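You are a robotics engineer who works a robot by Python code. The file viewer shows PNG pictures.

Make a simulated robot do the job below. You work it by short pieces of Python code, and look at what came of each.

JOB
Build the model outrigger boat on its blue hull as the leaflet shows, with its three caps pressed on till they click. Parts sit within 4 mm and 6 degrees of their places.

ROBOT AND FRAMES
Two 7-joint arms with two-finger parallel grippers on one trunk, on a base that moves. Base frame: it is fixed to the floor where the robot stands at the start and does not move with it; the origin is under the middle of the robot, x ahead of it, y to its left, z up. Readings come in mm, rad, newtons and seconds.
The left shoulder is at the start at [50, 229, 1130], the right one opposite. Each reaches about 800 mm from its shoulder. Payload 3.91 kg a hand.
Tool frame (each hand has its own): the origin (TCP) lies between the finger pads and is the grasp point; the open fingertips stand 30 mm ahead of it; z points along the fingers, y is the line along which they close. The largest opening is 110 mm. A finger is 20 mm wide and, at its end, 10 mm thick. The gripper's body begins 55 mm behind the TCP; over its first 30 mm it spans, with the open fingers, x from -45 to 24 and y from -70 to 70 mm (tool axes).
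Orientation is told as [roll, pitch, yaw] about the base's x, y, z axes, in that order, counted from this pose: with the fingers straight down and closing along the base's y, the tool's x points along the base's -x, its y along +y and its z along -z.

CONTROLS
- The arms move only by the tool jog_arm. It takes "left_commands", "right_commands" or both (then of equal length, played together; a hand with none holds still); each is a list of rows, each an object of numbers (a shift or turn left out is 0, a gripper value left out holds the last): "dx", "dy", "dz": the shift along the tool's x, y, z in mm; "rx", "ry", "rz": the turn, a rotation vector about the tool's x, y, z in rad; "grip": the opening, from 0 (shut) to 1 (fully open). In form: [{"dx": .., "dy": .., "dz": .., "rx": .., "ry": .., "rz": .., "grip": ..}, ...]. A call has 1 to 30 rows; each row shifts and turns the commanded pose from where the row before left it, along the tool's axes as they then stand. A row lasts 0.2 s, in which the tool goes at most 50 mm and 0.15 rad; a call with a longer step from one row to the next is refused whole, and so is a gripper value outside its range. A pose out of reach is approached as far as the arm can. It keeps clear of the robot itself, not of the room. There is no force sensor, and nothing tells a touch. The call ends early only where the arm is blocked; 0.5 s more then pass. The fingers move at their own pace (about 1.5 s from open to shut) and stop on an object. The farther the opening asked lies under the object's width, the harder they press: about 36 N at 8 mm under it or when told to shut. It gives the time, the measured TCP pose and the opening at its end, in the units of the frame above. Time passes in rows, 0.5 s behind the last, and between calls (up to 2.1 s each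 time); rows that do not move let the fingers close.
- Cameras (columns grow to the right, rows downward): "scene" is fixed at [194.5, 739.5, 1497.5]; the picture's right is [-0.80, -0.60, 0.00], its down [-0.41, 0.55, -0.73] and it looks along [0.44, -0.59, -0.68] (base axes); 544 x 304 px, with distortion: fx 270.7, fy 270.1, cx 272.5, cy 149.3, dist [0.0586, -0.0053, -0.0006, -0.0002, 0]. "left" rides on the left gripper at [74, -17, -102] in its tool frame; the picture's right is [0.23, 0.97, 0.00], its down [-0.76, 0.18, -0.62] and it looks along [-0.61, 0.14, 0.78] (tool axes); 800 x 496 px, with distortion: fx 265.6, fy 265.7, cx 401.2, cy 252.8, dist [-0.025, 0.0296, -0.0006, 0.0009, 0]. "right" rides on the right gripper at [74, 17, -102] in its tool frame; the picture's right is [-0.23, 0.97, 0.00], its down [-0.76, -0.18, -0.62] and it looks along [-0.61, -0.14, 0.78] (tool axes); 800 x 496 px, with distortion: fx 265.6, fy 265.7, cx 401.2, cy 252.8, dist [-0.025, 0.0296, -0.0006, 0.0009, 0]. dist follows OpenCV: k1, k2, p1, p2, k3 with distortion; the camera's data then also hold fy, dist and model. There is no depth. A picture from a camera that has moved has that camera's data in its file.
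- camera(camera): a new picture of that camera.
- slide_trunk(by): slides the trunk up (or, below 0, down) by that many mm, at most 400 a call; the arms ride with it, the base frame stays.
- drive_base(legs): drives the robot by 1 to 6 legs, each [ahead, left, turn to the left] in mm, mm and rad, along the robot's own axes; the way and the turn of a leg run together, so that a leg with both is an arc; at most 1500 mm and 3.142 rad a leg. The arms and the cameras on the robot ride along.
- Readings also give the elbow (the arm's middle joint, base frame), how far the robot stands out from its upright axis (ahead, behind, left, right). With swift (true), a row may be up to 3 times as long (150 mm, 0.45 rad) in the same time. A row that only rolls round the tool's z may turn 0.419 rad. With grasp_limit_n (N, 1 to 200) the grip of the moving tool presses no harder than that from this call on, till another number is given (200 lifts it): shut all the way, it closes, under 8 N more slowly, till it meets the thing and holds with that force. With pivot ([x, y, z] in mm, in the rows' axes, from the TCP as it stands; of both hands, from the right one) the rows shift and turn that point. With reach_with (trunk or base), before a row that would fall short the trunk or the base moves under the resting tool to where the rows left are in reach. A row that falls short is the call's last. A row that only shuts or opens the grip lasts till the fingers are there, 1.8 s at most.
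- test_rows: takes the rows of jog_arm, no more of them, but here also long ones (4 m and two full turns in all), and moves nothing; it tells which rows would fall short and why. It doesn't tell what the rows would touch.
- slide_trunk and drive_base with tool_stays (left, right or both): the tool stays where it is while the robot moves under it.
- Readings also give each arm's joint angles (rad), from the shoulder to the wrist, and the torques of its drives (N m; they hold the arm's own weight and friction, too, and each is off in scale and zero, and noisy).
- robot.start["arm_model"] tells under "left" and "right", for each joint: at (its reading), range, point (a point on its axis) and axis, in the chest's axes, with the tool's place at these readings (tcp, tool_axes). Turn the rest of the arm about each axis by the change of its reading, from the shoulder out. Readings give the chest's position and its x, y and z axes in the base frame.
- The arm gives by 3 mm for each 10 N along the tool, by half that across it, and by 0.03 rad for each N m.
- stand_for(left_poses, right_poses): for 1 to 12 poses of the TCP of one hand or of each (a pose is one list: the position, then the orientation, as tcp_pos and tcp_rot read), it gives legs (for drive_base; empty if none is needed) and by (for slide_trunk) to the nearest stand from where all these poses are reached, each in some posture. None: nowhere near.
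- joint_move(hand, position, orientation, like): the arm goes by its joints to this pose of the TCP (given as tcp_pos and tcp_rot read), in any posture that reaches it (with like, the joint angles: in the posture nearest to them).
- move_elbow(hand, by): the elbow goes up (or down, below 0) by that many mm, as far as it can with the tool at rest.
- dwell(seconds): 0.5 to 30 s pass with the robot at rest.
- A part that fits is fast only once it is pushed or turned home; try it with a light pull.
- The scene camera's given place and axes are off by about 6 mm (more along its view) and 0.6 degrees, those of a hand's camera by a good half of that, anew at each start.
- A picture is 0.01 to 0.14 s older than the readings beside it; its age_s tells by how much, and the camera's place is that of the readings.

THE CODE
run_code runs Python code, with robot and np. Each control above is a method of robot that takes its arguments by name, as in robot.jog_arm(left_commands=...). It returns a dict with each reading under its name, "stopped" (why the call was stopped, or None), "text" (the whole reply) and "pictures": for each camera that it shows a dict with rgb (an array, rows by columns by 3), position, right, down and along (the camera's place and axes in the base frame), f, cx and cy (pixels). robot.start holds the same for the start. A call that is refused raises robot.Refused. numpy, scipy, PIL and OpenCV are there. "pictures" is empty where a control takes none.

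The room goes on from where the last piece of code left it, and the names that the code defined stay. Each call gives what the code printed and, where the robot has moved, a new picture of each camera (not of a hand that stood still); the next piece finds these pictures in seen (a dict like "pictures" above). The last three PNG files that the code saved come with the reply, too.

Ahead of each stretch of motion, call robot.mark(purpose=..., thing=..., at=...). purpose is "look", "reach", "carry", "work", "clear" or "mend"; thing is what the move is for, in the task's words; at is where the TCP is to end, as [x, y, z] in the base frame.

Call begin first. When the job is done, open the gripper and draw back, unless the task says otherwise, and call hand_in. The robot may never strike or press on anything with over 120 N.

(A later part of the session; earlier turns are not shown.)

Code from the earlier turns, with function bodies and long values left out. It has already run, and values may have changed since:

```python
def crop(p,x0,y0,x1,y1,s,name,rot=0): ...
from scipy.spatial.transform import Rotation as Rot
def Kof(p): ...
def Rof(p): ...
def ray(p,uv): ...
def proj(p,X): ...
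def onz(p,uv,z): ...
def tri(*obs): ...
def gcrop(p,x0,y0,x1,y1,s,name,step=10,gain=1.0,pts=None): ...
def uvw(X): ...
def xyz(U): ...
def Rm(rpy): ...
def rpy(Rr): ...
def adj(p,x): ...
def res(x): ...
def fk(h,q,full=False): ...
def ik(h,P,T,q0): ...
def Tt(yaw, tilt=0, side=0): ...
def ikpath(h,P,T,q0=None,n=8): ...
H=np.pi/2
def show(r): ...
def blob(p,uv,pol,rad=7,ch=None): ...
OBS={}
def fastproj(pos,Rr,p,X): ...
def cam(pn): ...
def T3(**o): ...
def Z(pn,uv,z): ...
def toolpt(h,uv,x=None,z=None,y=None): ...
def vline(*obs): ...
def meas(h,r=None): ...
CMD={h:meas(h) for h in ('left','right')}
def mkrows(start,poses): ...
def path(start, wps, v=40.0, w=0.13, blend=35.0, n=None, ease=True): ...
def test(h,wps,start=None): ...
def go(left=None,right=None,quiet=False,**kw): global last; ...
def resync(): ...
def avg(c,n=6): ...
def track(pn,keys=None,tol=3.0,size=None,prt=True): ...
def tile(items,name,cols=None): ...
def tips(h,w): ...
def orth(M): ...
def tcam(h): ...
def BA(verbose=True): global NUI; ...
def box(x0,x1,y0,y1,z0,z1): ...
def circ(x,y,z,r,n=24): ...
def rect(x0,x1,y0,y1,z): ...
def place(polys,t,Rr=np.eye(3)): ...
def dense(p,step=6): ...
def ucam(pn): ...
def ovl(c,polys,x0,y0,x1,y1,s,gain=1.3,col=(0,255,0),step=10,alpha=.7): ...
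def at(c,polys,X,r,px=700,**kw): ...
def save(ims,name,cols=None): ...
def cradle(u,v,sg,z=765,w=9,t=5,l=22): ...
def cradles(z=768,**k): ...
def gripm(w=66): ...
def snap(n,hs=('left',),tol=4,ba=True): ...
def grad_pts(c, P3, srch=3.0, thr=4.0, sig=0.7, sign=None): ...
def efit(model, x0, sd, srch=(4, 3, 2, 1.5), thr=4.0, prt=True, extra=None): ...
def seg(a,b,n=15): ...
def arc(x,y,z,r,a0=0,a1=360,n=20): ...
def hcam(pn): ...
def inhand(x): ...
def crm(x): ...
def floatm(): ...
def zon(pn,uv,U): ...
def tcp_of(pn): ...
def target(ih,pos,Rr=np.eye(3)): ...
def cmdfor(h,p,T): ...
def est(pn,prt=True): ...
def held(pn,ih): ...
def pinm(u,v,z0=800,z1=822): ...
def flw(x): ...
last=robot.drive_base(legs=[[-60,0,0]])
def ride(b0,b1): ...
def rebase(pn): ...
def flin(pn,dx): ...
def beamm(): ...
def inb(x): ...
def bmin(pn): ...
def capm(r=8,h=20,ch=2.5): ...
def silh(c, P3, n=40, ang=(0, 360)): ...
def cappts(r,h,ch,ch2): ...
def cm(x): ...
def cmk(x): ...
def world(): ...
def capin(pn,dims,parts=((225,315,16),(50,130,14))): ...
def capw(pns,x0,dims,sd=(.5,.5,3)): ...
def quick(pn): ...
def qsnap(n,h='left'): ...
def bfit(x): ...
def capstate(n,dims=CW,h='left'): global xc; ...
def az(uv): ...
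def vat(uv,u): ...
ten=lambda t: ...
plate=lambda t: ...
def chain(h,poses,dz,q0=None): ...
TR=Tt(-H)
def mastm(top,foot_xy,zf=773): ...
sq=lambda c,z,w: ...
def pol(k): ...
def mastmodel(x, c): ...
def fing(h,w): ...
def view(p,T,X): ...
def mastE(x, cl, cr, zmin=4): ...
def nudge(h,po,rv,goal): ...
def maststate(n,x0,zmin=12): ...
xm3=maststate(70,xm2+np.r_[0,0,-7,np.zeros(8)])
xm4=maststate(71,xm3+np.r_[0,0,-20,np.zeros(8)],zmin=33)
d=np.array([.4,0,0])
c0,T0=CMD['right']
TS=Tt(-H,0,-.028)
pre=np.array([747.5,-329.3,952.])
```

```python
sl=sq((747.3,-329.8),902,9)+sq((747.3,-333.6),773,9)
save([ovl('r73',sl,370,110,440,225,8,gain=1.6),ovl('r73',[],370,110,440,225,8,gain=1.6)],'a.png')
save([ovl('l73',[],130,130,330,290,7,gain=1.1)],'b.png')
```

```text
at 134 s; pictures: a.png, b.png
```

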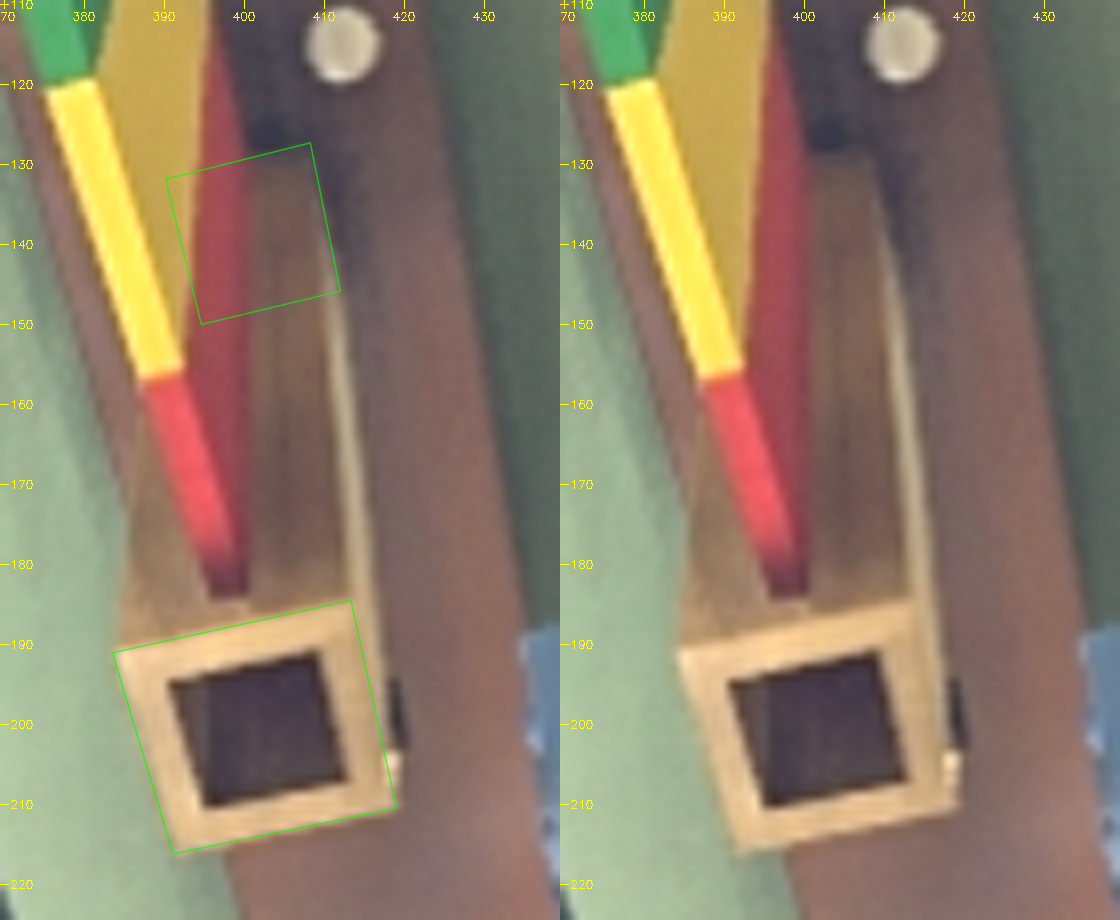

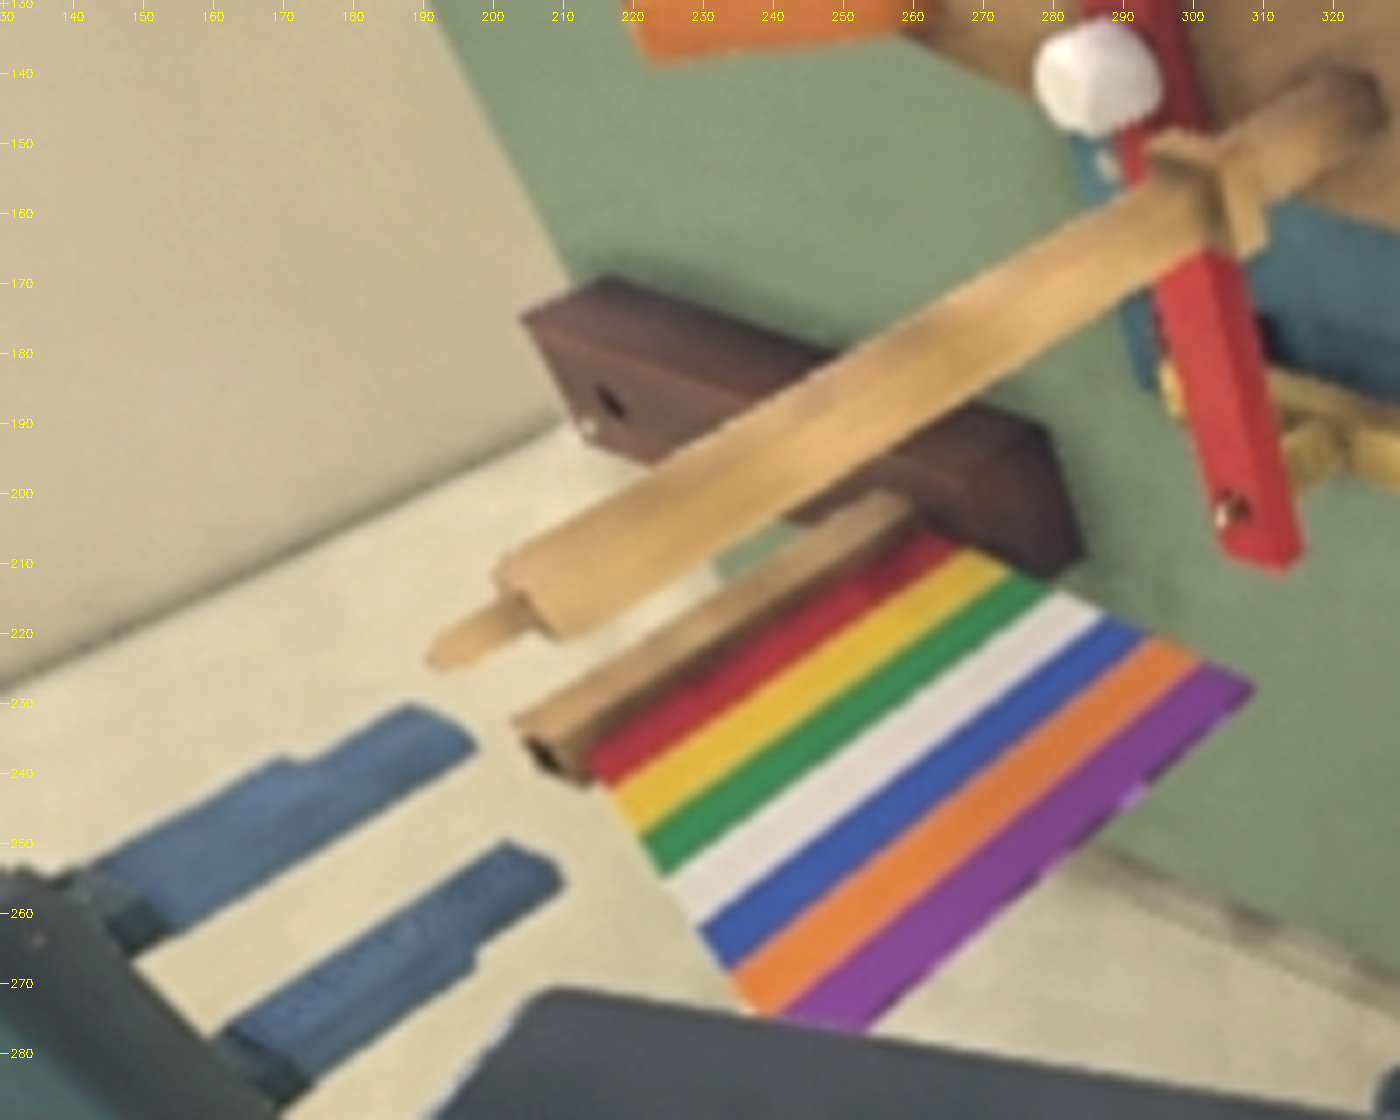

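```python
tg=np.array([747.0,-331.7,894.])
robot.mark(purpose='reach',thing='sail',at=list(xyz(tg)))
go(right=path(CMD['right'],[((747,-330.8,925),TS,.3),(tg,TS,.3)],v=18))
snap(74,('right',))
est('r74'); print(tcp_of('r74')[0])
def sleeveTop(x,c):
    Rz=Rot.from_euler('z',x[3]).as_matrix(); P=lambda a,b,w: x[:3]+Rz@[a*w,b*w,0]
    return [(c,seg(P(a0,b0,w),P(a1,b1,w),8)) for w in (x[4],) for a0,b0,a1,b1 in ((-.8,1,.8,1),(-.8,-1,.8,-1),(1,-.8,1,.8),(-1,-.8,-1,.8))]
c=ucam('r74')
xs=efit(lambda x:sleeveTop(x,c),[747.3,-329.8,902,0,5.75],[1.5,1.5,1,.03,.2],srch=(3,2,1.5))
save([ovl('r74',sq(xs[:2],xs[2],9)+sq(xs[:2],xs[2],xs[4]),350,110,450,290,6,gain=1.6)],'a.png')
```

```text
right at [ 747.7 -332.4  893.5] err [ 0.7 -0.7 -0.5] rot err [-3. -2.  4.] w 33.1 q [ 1.68  0.43 -1.69  1.2  -1.47  1.57 -0.81] t 135.2
r74 {'stand_a': [2.0, 1.4], 'stand_b': [1.1, 0.9]}
offset by camera [ 0.52  0.45 -2.51] [-2.8 -0.2  1.9] by reading [ 0.69 -0.71 -0.5 ] [-3. -2.  4.]
[ 747.52  -331.248  891.489]
fit [ 747.646 -329.846  902.114   -0.005    5.824] 
 sd [0.16  0.721 0.827 0.012 0.066]
 res [(8, 8, 0.08), (8, 8, 0.11), (8, 8, 0.06), (8, 8, 0.14)]
at 135 s; pictures: scene, right, a.png
```

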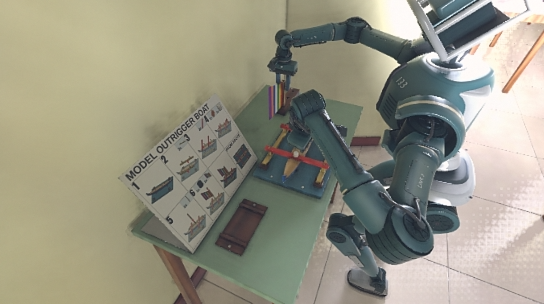

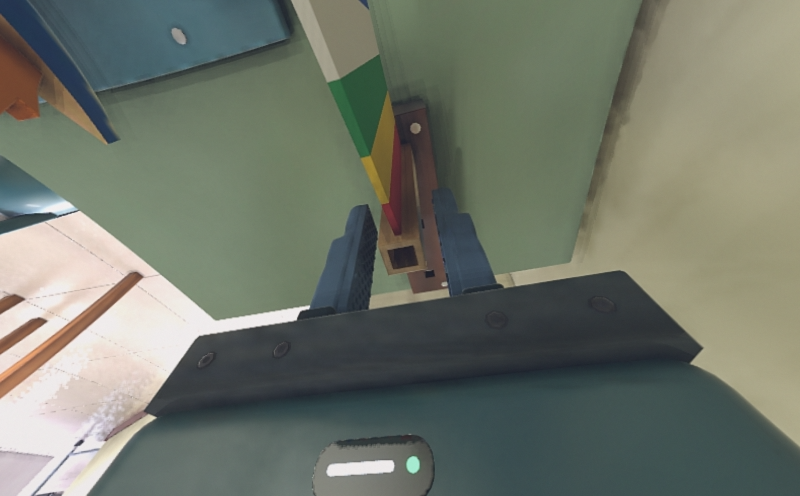

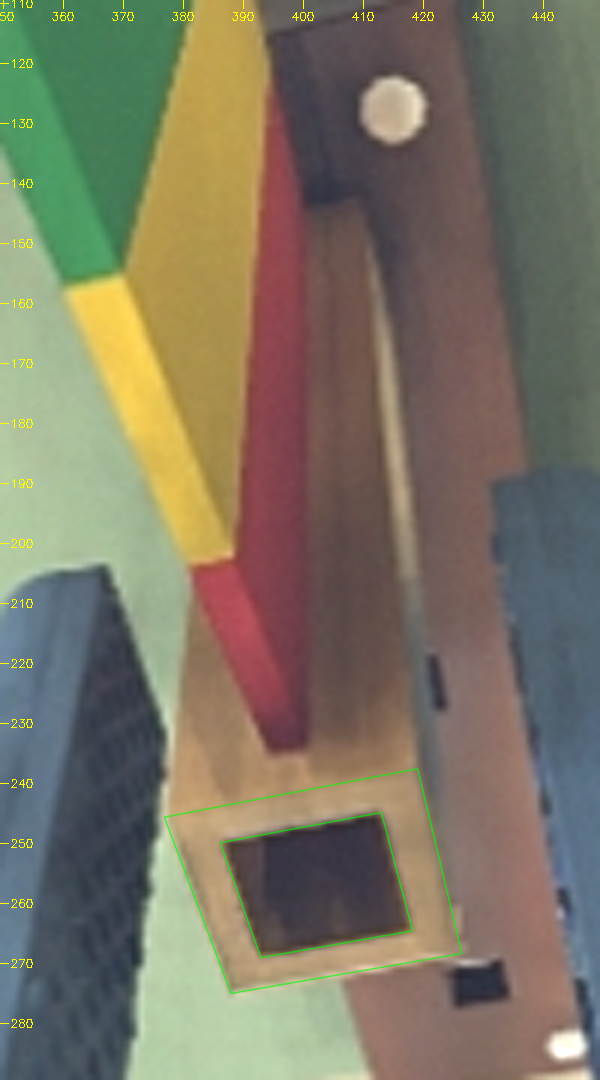

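```python
c0,T0=CMD['right']
go(right=[(c0,T0,0.)],quiet=True); print(last['right_gripper_width'])
pn=qsnap(75,'right'); c=ucam(pn)
assert 15<last['right_gripper_width']<19
hov=np.array([551.5,-118,1137.])
up=c0-T0[:,2]*60
pr=path(CMD['right'],[(up,T0,None)],v=16,ease=False)
pr+=path((up,T0),[(c0-T0[:,2]*130,T0,None),((690,-300,1120),TR,None),((560,-165,1140),TR,None),(hov,TR,None)],v=35,blend=45)
tx=robot.test_rows(right_commands=mkrows(CMD['right'],pr))['text']; print(len(pr),tx); assert 'every row' in tx
robot.mark(purpose='carry',thing='sail',at=list(xyz(hov)))
go(right=pr)
snap(76,('left','right'))
est('l76');est('r76')
```

```text
17.2
18 every row is in reach
right at [ 553.4 -116.2 1136.5] err [ 1.9  1.8 -0.5] rot err [-2. -3.  1.] w 17.2 q [ 2.25  0.03 -1.55  1.27 -0.92  1.79 -0.24] t 140.0
l76 {'screw_nl': [0.4, 0.4], 'screw_fl': [0.3, 0.3], 'rack_l': [1.0, 0.6], 'rack_r': [0.4, 0.4], 'screw_fr': [0.2, 0.5], 'screw_nr': [0.3, 0.5]}
r76 {'screw_fr': [-0.3, 0.0], 'stand_a': [0.3, 0.7], 'stand_b': [0.3, 0.2]}
offset by camera [ 1.65 -0.12  0.62] [-3.6  4.8  0.2] by reading [ 0.32 -0.64  0.  ] [-4.7  4.1  0.1]
offset by camera [ 0.93  2.13 -0.49] [-1.  -3.4  1.4] by reading [ 1.85  1.85 -0.5 ] [-2.  -3.   0.9]
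at 140 s; pictures: scene, right
```

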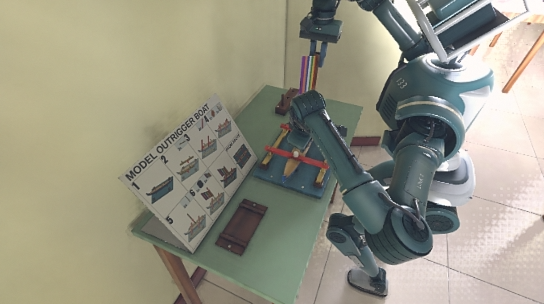

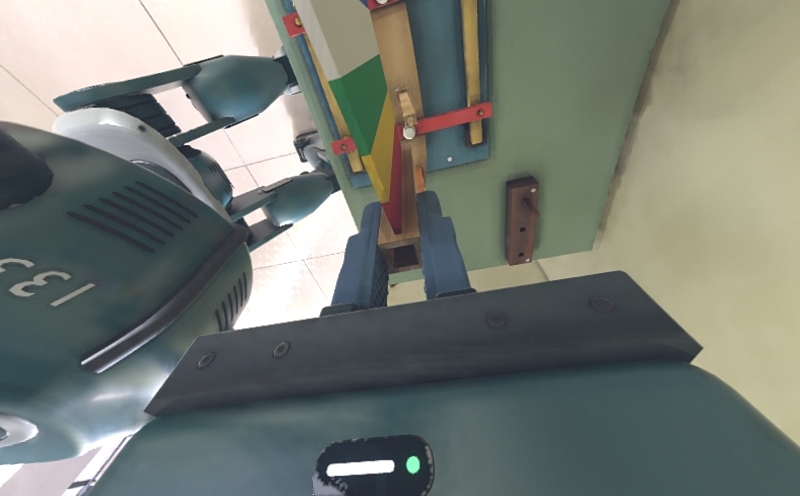

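```python
save([ovl('r76',[],380,80,440,170,11,gain=1.4),ovl('r76',[],365,190,440,280,11,gain=1.8)],'a.png')
save([ovl('l76',[],0,170,240,400,6,gain=1.1)],'b.png')
save([ovl('l76',[],130,190,230,270,14,gain=1.1)],'c.png')
```

```text
at 140 s; pictures: a.png, b.png, c.png
```

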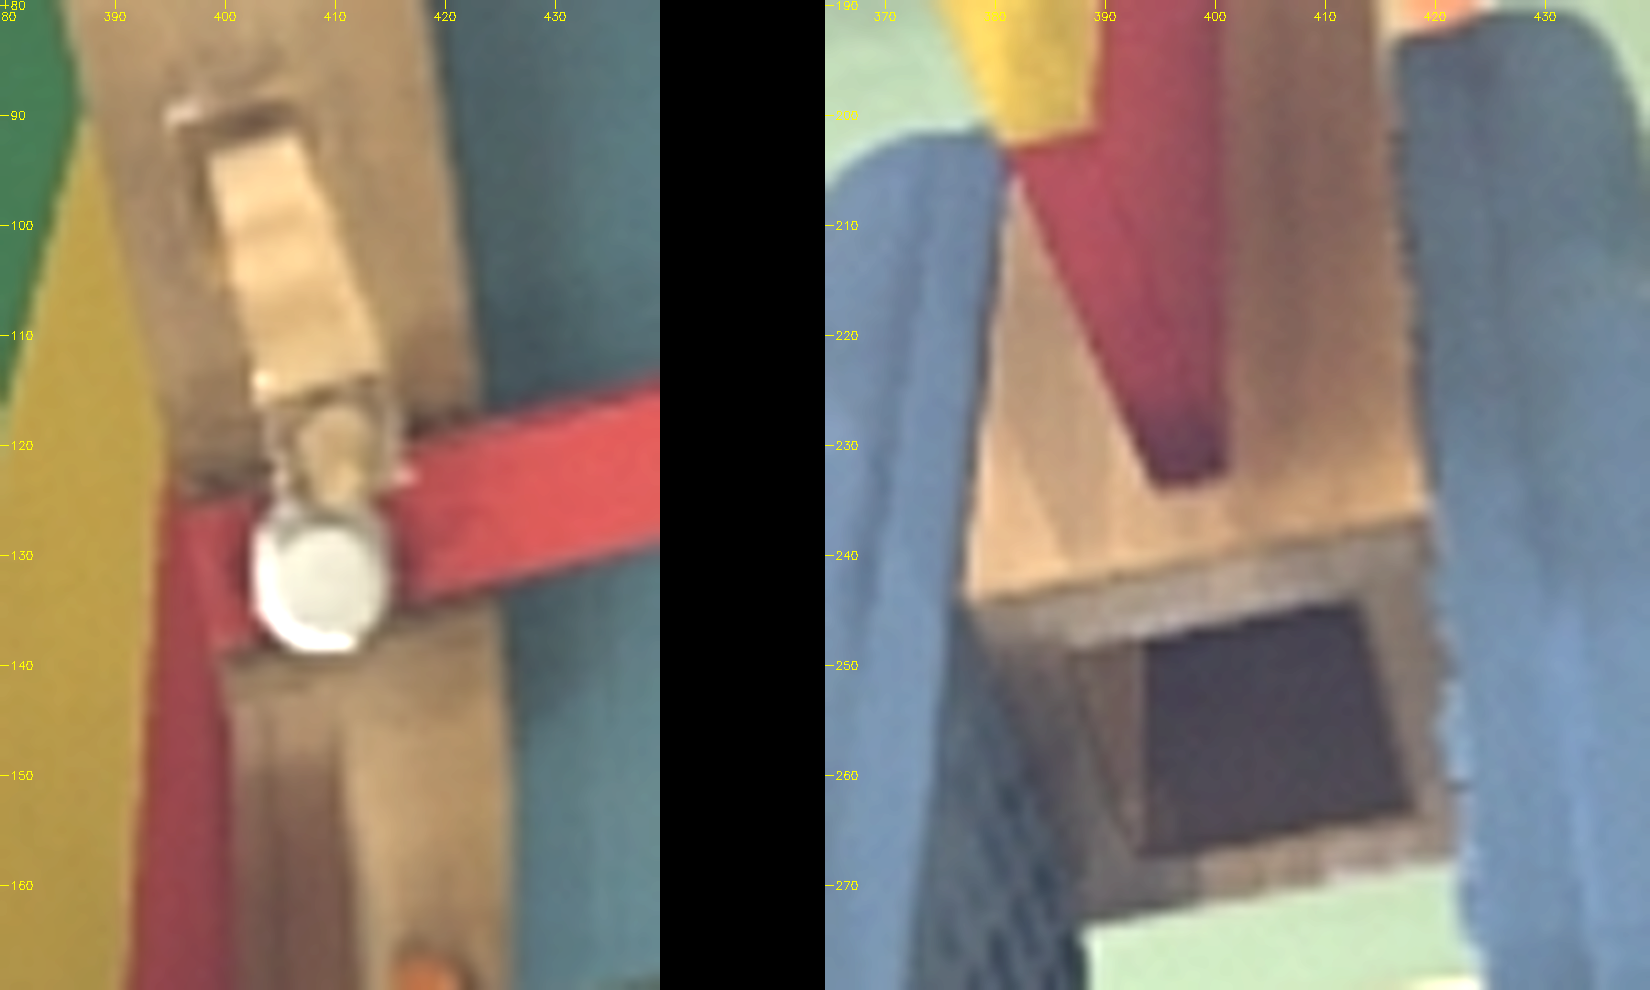

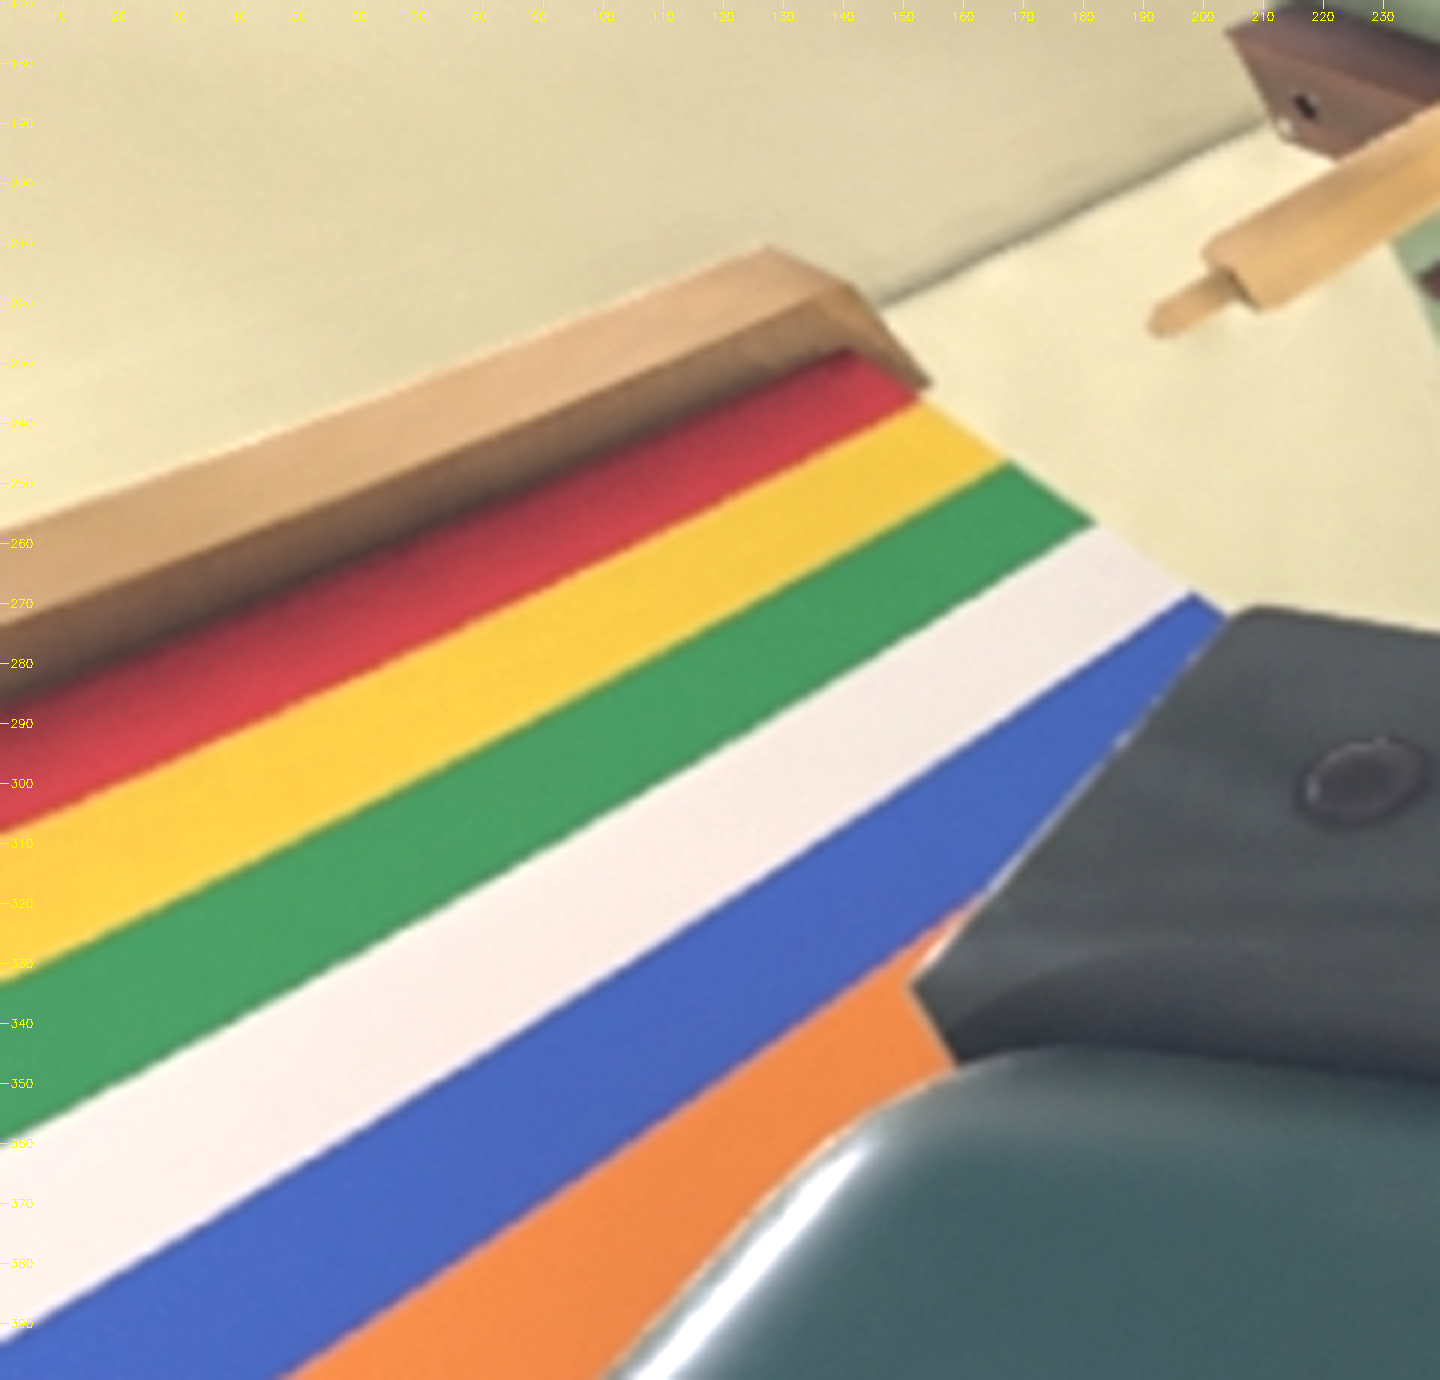

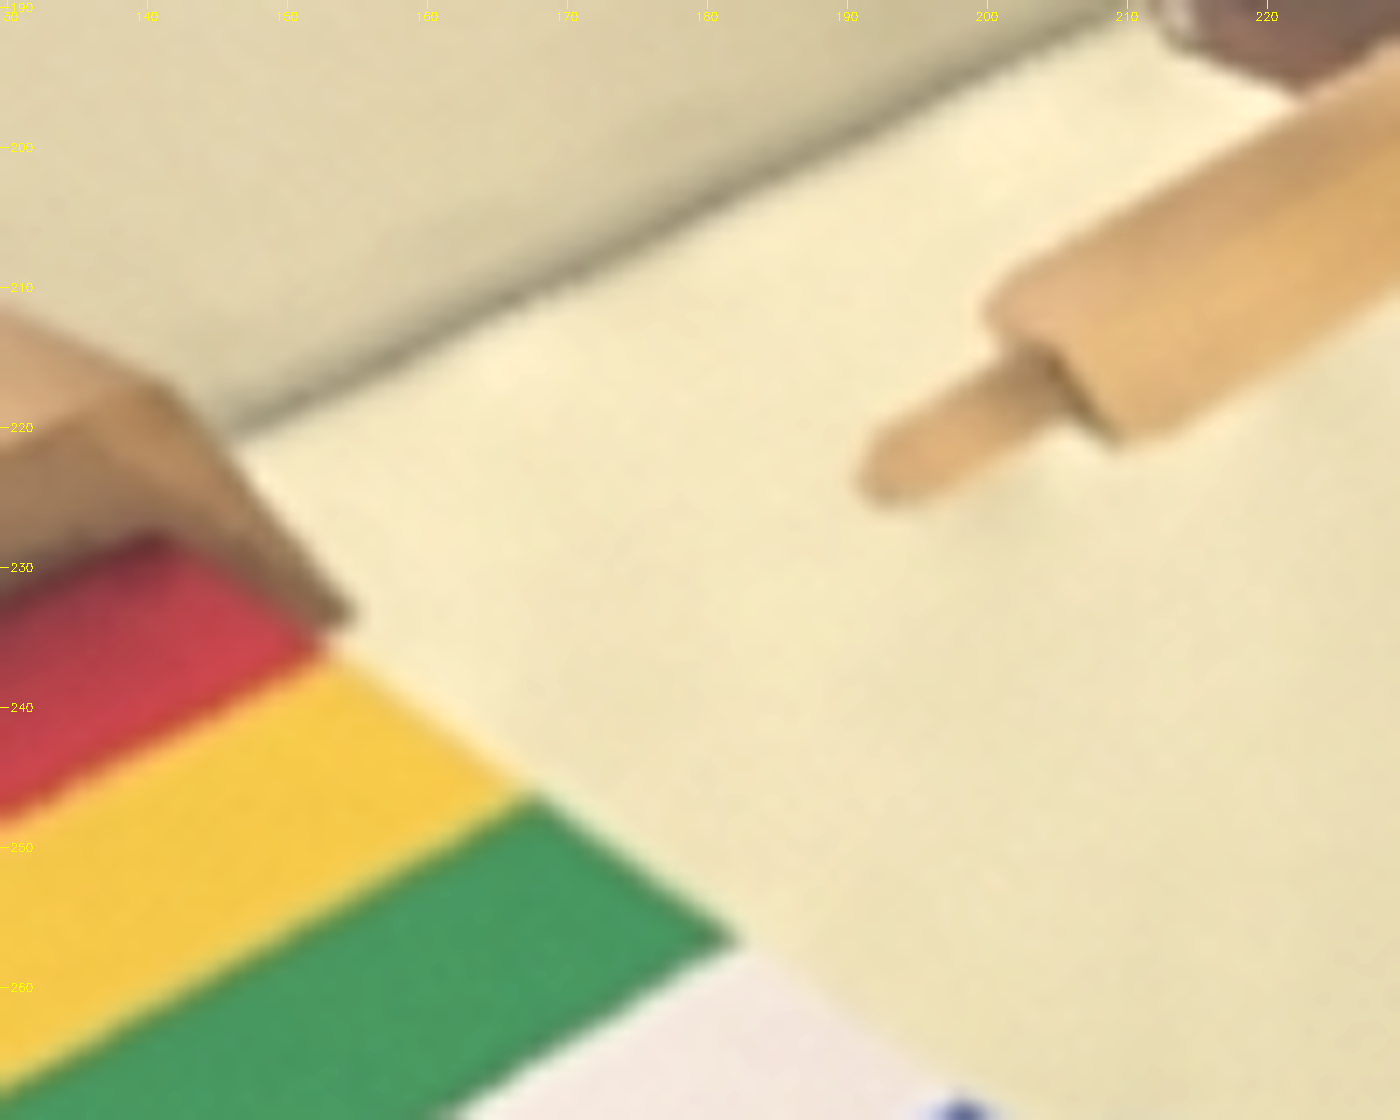

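```python
cl_,cr_=ucam('l76'),ucam('r76')
def mastTop(x,cl,cr,L=206.3,w=5.):
    # x: foot(3), rotvec(3)
    Rr=Rot.from_rotvec(x[3:6]).as_matrix(); P=lambda a,b,z,w=w: x[:3]+Rr@[a*w,b*w,z]; E=[]
    if cl is not None:
        E+=[(cl,seg(P(-1,-1,95),P(-1,-1,L-4),25)),(cl,seg(P(1,1,85),P(1,1,L-4),25)),(cl,seg(P(-.6,.85,L),P(.6,.85,L),4)),(cl,seg(P(-.6,1,75.7,9),P(.8,1,75.7,9),6)),(cl,seg(P(.3,1,67.7,9),P(.8,1,67.7,9),3))]
    if cr is not None:
        E+=[(cr,seg(P(-1,1,100),P(-1,1,L-8),14)),(cr,seg(P(1,1,100),P(1,1,L-8),14)),(cr,seg(P(-.6,.85,L),P(.6,.85,L),6)),(cr,seg(P(-.6,1,75.7),P(.6,1,75.7),5))]
    return E
print(T3(l76=(205,214.5),r76=(403.3,116.3)),T3(l76=(209.5,221.3),r76=(413.5,113.3)),T3(l76=(191.5,223.8),r76=(411,124)))
xt=efit(lambda x:mastTop(x,cl_,cr_),[557.6,-98.8,775.05,0,.025,0],[.6,.6,.3,.03,.03,.03],srch=(4,3,2,1.5))
Rm_=Rot.from_rotvec(xt[3:6]).as_matrix(); TOP=xt[:3]+Rm_@[0,0,206.3]; print('top',TOP)
def sleeveE(x,cl,cr,zl=(4,85)):
    # x: bottom centre, rotvec, length, outer half, inner half
    Rr=Rot.from_rotvec(x[3:6]).as_matrix(); L,w,wi=x[6:9]; P=lambda a,b,z,w=w: x[:3]+Rr@[a*w,b*w,z]; E=[]
    if cl is not None:
        E+=[(cl,seg(P(-1,-1,zl[0]),P(-1,-1,zl[1]),25)),(cl,seg(P(-1,1,zl[0]+5),P(-1,1,zl[1]),20)),(cl,seg(P(-1,-.8,0),P(-1,.8,0),8)),(cl,seg(P(-.8,1,0),P(.8,1,0),8))]
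    if cr is not None:
        E+=[(cr,seg(P(a0,b0,L,wi),P(a1,b1,L,wi),8)) for a0,b0,a1,b1 in ((-.4,1,.8,1),(-.7,-1,.8,-1),(1,-.8,1,.8))]
        E+=[(cr,seg(P(-.8,1,L),P(.8,1,L),10)),(cr,seg(P(-.8,-1,L),P(.6,-1,L),10)),(cr,seg(P(1,1,20),P(1,1,85),12)),(cr,seg(P(-1,1,L-20),P(-1,1,L-3),8))]
    return E
p,T=tcp_of('r76'); print(p)
xs=efit(lambda x:sleeveE(x,cl_,cr_),[p[0],p[1]+1.3,p[2]-118.5,0,0,0,129,9,5.82],[2,2,3,.02,.02,.01,3,.2,.1],srch=(4,3,2,1.5))
a=ovl('l76',[m[1] for m in sleeveE(xs,cl_,None)+mastTop(xt,cl_,None)],20,140,320,290,5,gain=1.1); b=ovl('r76',[m[1] for m in sleeveE(xs,None,cr_)+mastTop(xt,None,cr_)],370,80,430,280,6,gain=1.5)
save(a,'a.png');save(b,'b.png')
```

```text
(array([560. , -93.8, 982. ]), [0.3, 0.3]) (array([568.7, -93.9, 981.5]), [0.2, 0.2]) (array([565.1, -98.9, 993.8]), [0.1, 0.1])
fit [557.421 -99.003 775.112  -0.005   0.035  -0.016] 
 sd [0.278 0.282 0.177 0.002 0.002 0.017]
 res [(25, 25, 0.26), (25, 25, 0.13), (4, 4, 0.32), (6, 6, 0.14), (3, 3, 0.26), (14, 14, 0.12), (14, 14, 0.26), (6, 6, 0.13), (5, 5, 0.28)]
top [564.623 -98.116 981.284]
[ 552.432 -115.872 1136.512]
fit [ 553.385 -115.372 1018.155   -0.001   -0.007    0.019  127.65     8.945    5.841] 
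 sd [0.134 0.364 0.113 0.004 0.001 0.005 0.357 0.055 0.057]
 res [(18, 25, 0.13), (15, 20, 0.25), (8, 8, 0.12), (8, 8, 0.25), (8, 8, 0.35), (8, 8, 0.13), (8, 8, 0.13), (10, 10, 0.26), (10, 10, 0.26), (12, 12, 0.12), (8, 8, 0.2)]
at 140 s; pictures: a.png, b.png
```

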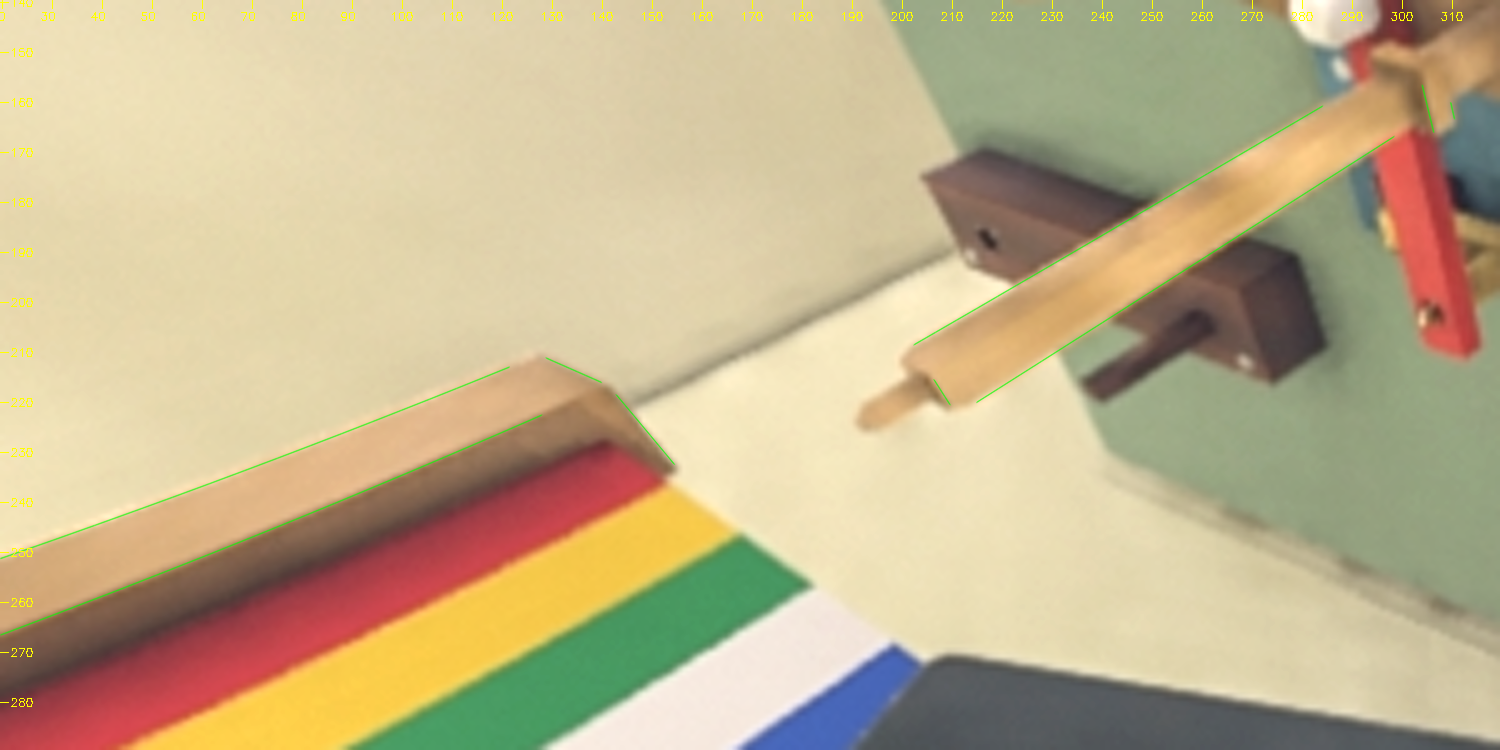

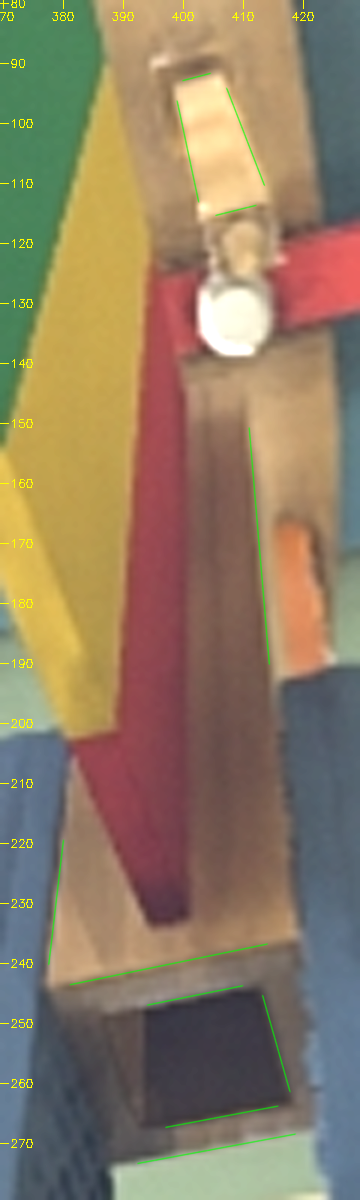

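```python
Rr=Rot.from_rotvec(xs[3:6]).as_matrix(); print(proj(cr_,[xs[:3]+Rr@[a*9,9,0] for a in (0.2,1)]))
goal=np.array([564.7,-98.4,987.5])
p1,T1=nudge('right',xs[:3],[xs[3],xs[4]-.004,0.004],goal)
robot.mark(purpose='carry',thing='sail',at=list(xyz(p1)))
go(right=path(CMD['right'],[(p1+[0,0,19],T1,None),(p1,T1,None)],v=10,blend=8))
def sailstate(n,x0,mast=True,zl=(4,85)):
    global xt
    pl=qsnap(n,'left'); pr=qsnap(n,'right'); cl_,cr_=ucam(pl),ucam(pr)
    x=efit(lambda x:sleeveE(x,cl_,cr_,zl),x0,[2,2,3,.005,.005,.005,.1,.02,.02],srch=(4,3,2,1.5),prt=False)
    print('sleeve',x[:3].round(2),(x[3:6]*1e3).round(1),'tcp',tcp_of(pr)[0].round(1),'cmd',CMD['right'][0].round(1),last['right_joint torques'])
    uv=proj(cl_,x[:3])[0]
    save([ovl(pl,[m[1] for m in sleeveE(x,cl_,None,zl)+mastTop(xt,cl_,None)],uv[0]-50,uv[1]-45,uv[0]+50,uv[1]+35,9,gain=1.1),ovl(pr,[m[1] for m in sleeveE(x,None,cr_)+mastTop(xt,None,cr_)],370,90,440,170,9,gain=1.5)],'a.png',2)
    return x
xs2=sailstate(77,np.r_[goal,0,0.004,.012,xs[6:]])
```

```text
[[401.545 144.726]
 [410.371 142.405]]
right at [ 564.2 -100.6 1106.3] err [ 0.1  0.6 -0.1] rot err [-0. -2. -2.] w 17.2 q [ 2.21 -0.02 -1.6   1.26 -0.94  1.73 -0.25] t 141.4
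sleeve [564.35 -99.85 986.22] [-5.4  7.  10.5] tcp [ 564.9 -100.4 1103.7] cmd [ 564.1 -101.2 1106.4] [10.63, 6.29, 5.96, -3.85, -0.24, -0.1, 0.02]
at 141 s; pictures: scene, right, a.png
```

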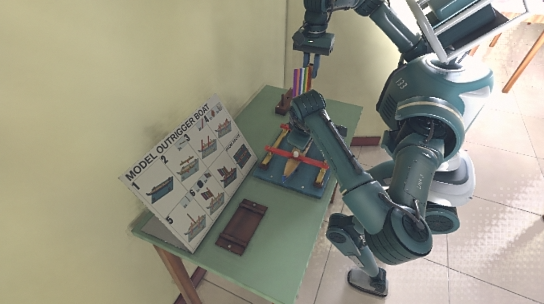

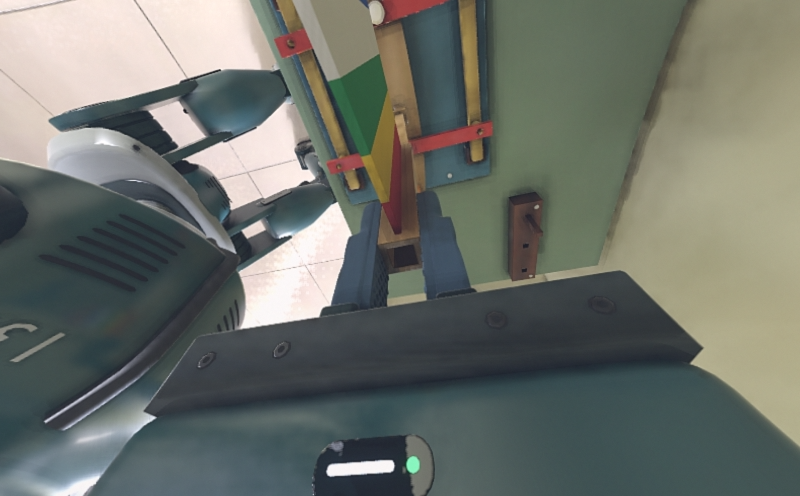

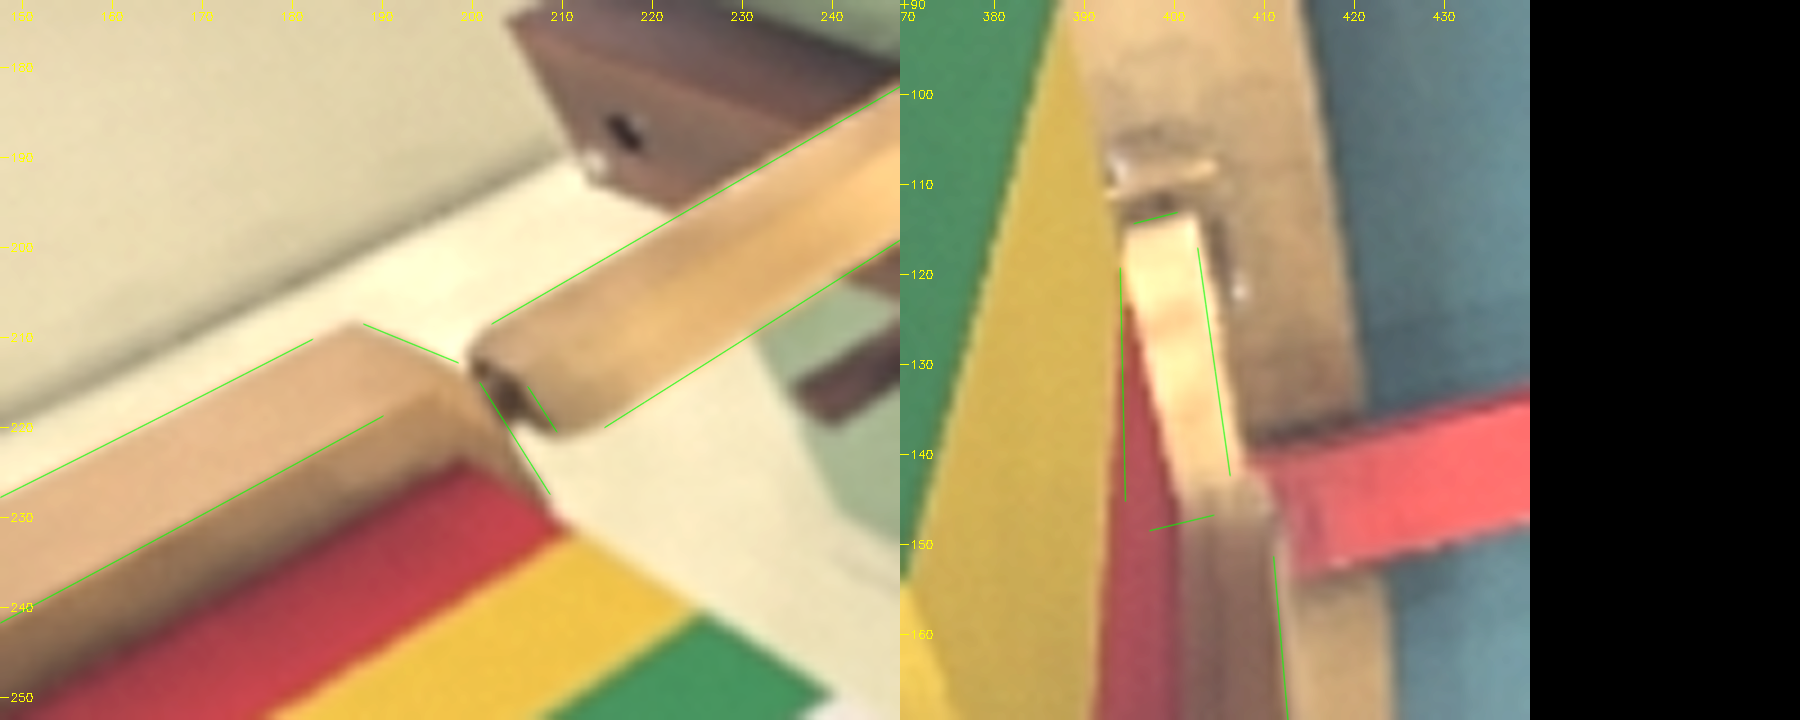

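```python
def shifted(c,d):
    q=dict(c); q['position']=c['position']+d; return q
def joint(n,x0,zl=(4,85),ztop=190):
    cl_,cr_=ucam('l%d'%n),ucam('r%d'%n)
    Rr=Rot.from_rotvec(xt[3:6]).as_matrix(); P=lambda a,b,z,w=5.: xt[:3]+Rr@[a*w,b*w,z]
    def m(x):
        d=np.r_[x[9:11],0]
        E=sleeveE(x[:9],cl_,None,zl)+[(c,Q-d) for c,Q in sleeveE(x[:9],None,cr_)]
        E+=[(cr_,seg(P(1,1,100),P(1,1,ztop),14)-d),(cr_,seg(P(-.6,1,75.7),P(.6,1,75.7),5)-d),(cr_,seg(P(-.5,1,75.7,9),P(.7,1,75.7,9),5)-d)]
        return E
    x=efit(m,np.r_[x0[:9],-.8,.7],[2,2,3,.005,.005,.005,.1,.02,.02,1,1],srch=(2,1.5,1.5))
    return x
xj=joint(77,xs2)
print(TOP, OBS['screw_fr'].get('r77'),OBS['stand_a'].get('r77'),OBS['stand_b'].get('r77'))
```

```text
fit [563.486 -98.328 986.886  -0.003   0.007   0.01  127.484   8.923   5.824  -1.01    0.754] 
 sd [0.149 0.272 0.138 0.002 0.001 0.003 0.094 0.018 0.019 0.109 0.129]
 res [(25, 25, 0.12), (20, 20, 0.16), (8, 8, 0.12), (7, 8, 0.26), (8, 8, 0.51), (8, 8, 0.12), (8, 8, 0.11), (10, 10, 0.02), (10, 10, 0.55), (12, 12, 0.09), (8, 8, 0.13), (14, 14, 0.13), (5, 5, 0.04), (5, 5, 0.09)]
[564.623 -98.116 981.284] [449.268 175.218] [536.318 206.547] [530.304 275.487]
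at 141 s; pictures: none, as the robot has not moved
```

```python
c0,T0=CMD['right']; d=np.array([1.0,.1,0])
go(right=[(c0+d+[0,0,-z],T0,None) for z in (1.5,4.5,8,12)])
xs3=sailstate(78,np.r_[xj[:3]+d+[0,0,-11],xj[3:9]])
```

```text
right at [ 566.3 -100.5 1093.6] err [ 1.2  0.6 -0.8] rot err [-0. -0. -2.] w 17.2 q [ 2.19 -0.   -1.61  1.29 -0.95  1.7  -0.24] t 142.7
sleeve [ 565.62 -100.89  974.  ] [-4.7  8.   8.7] tcp [ 566.5 -101.  1092. ] cmd [ 565.1 -101.1 1094.4] [10.58, 6.16, 5.83, -3.68, -0.25, -0.16, 0.03]
at 143 s; pictures: scene, right, a.png
```

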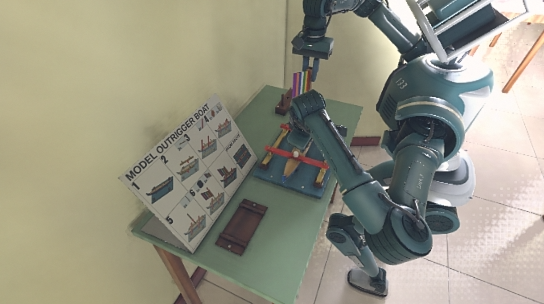

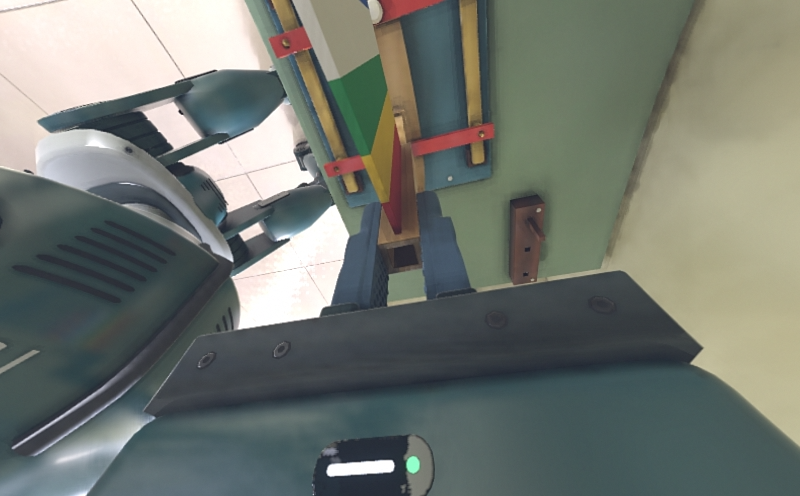

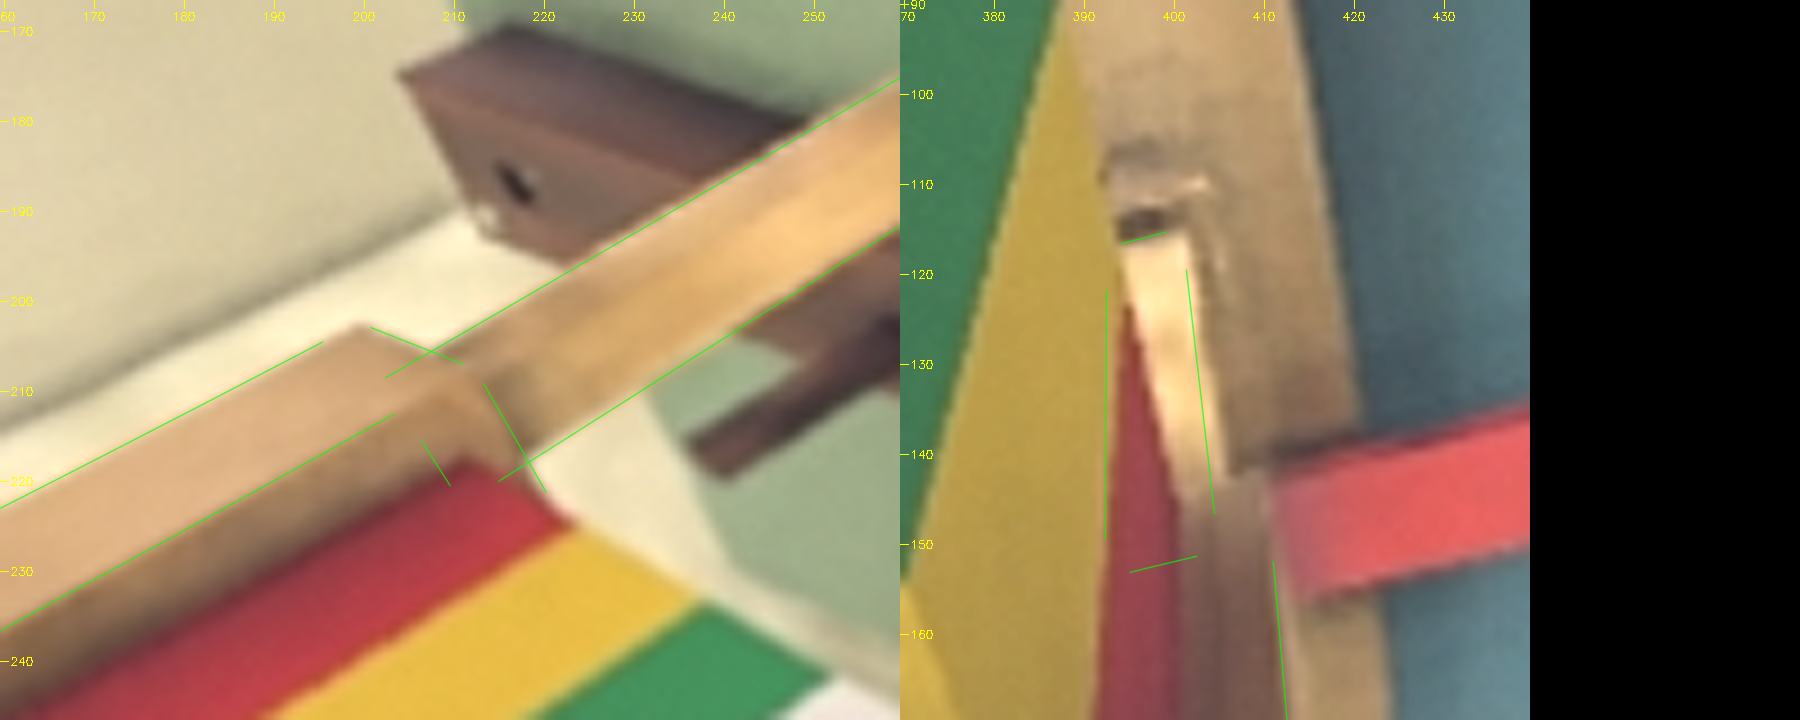

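```python
po=np.array([564.9,-99.6,974.4])
p1,T1=nudge('right',po,[-.003,.007,.006],[558.1,-98.7,854.5])
robot.mark(purpose='work',thing='sail',at=list(xyz(p1-[0,0,4])))
go(right=path(CMD['right'],[(p1+[0,0,88],T1,None),(p1,T1,None)],v=16,blend=12))
xs4=sailstate(79,np.r_[558.1,-98.7,854.5,0,0,0,xj[6:9]])
```

```text
right at [ 557.2 -100.1  973.4] err [-0.3  0.5 -1. ] rot err [ 0. -3.  3.] w 17.2 q [ 2.05  0.03 -1.74  1.55 -1.09  1.44 -0.11] t 144.9
sleeve [557.48 -99.23 854.22] [ 5.3  1.1 -5.5] tcp [ 557.5 -100.8  972. ] cmd [ 557.5 -100.6  974.4] [10.91, 4.63, 6.59, -3.39, -0.26, -0.1, -0.05]
at 145 s; pictures: scene, right, a.png
```

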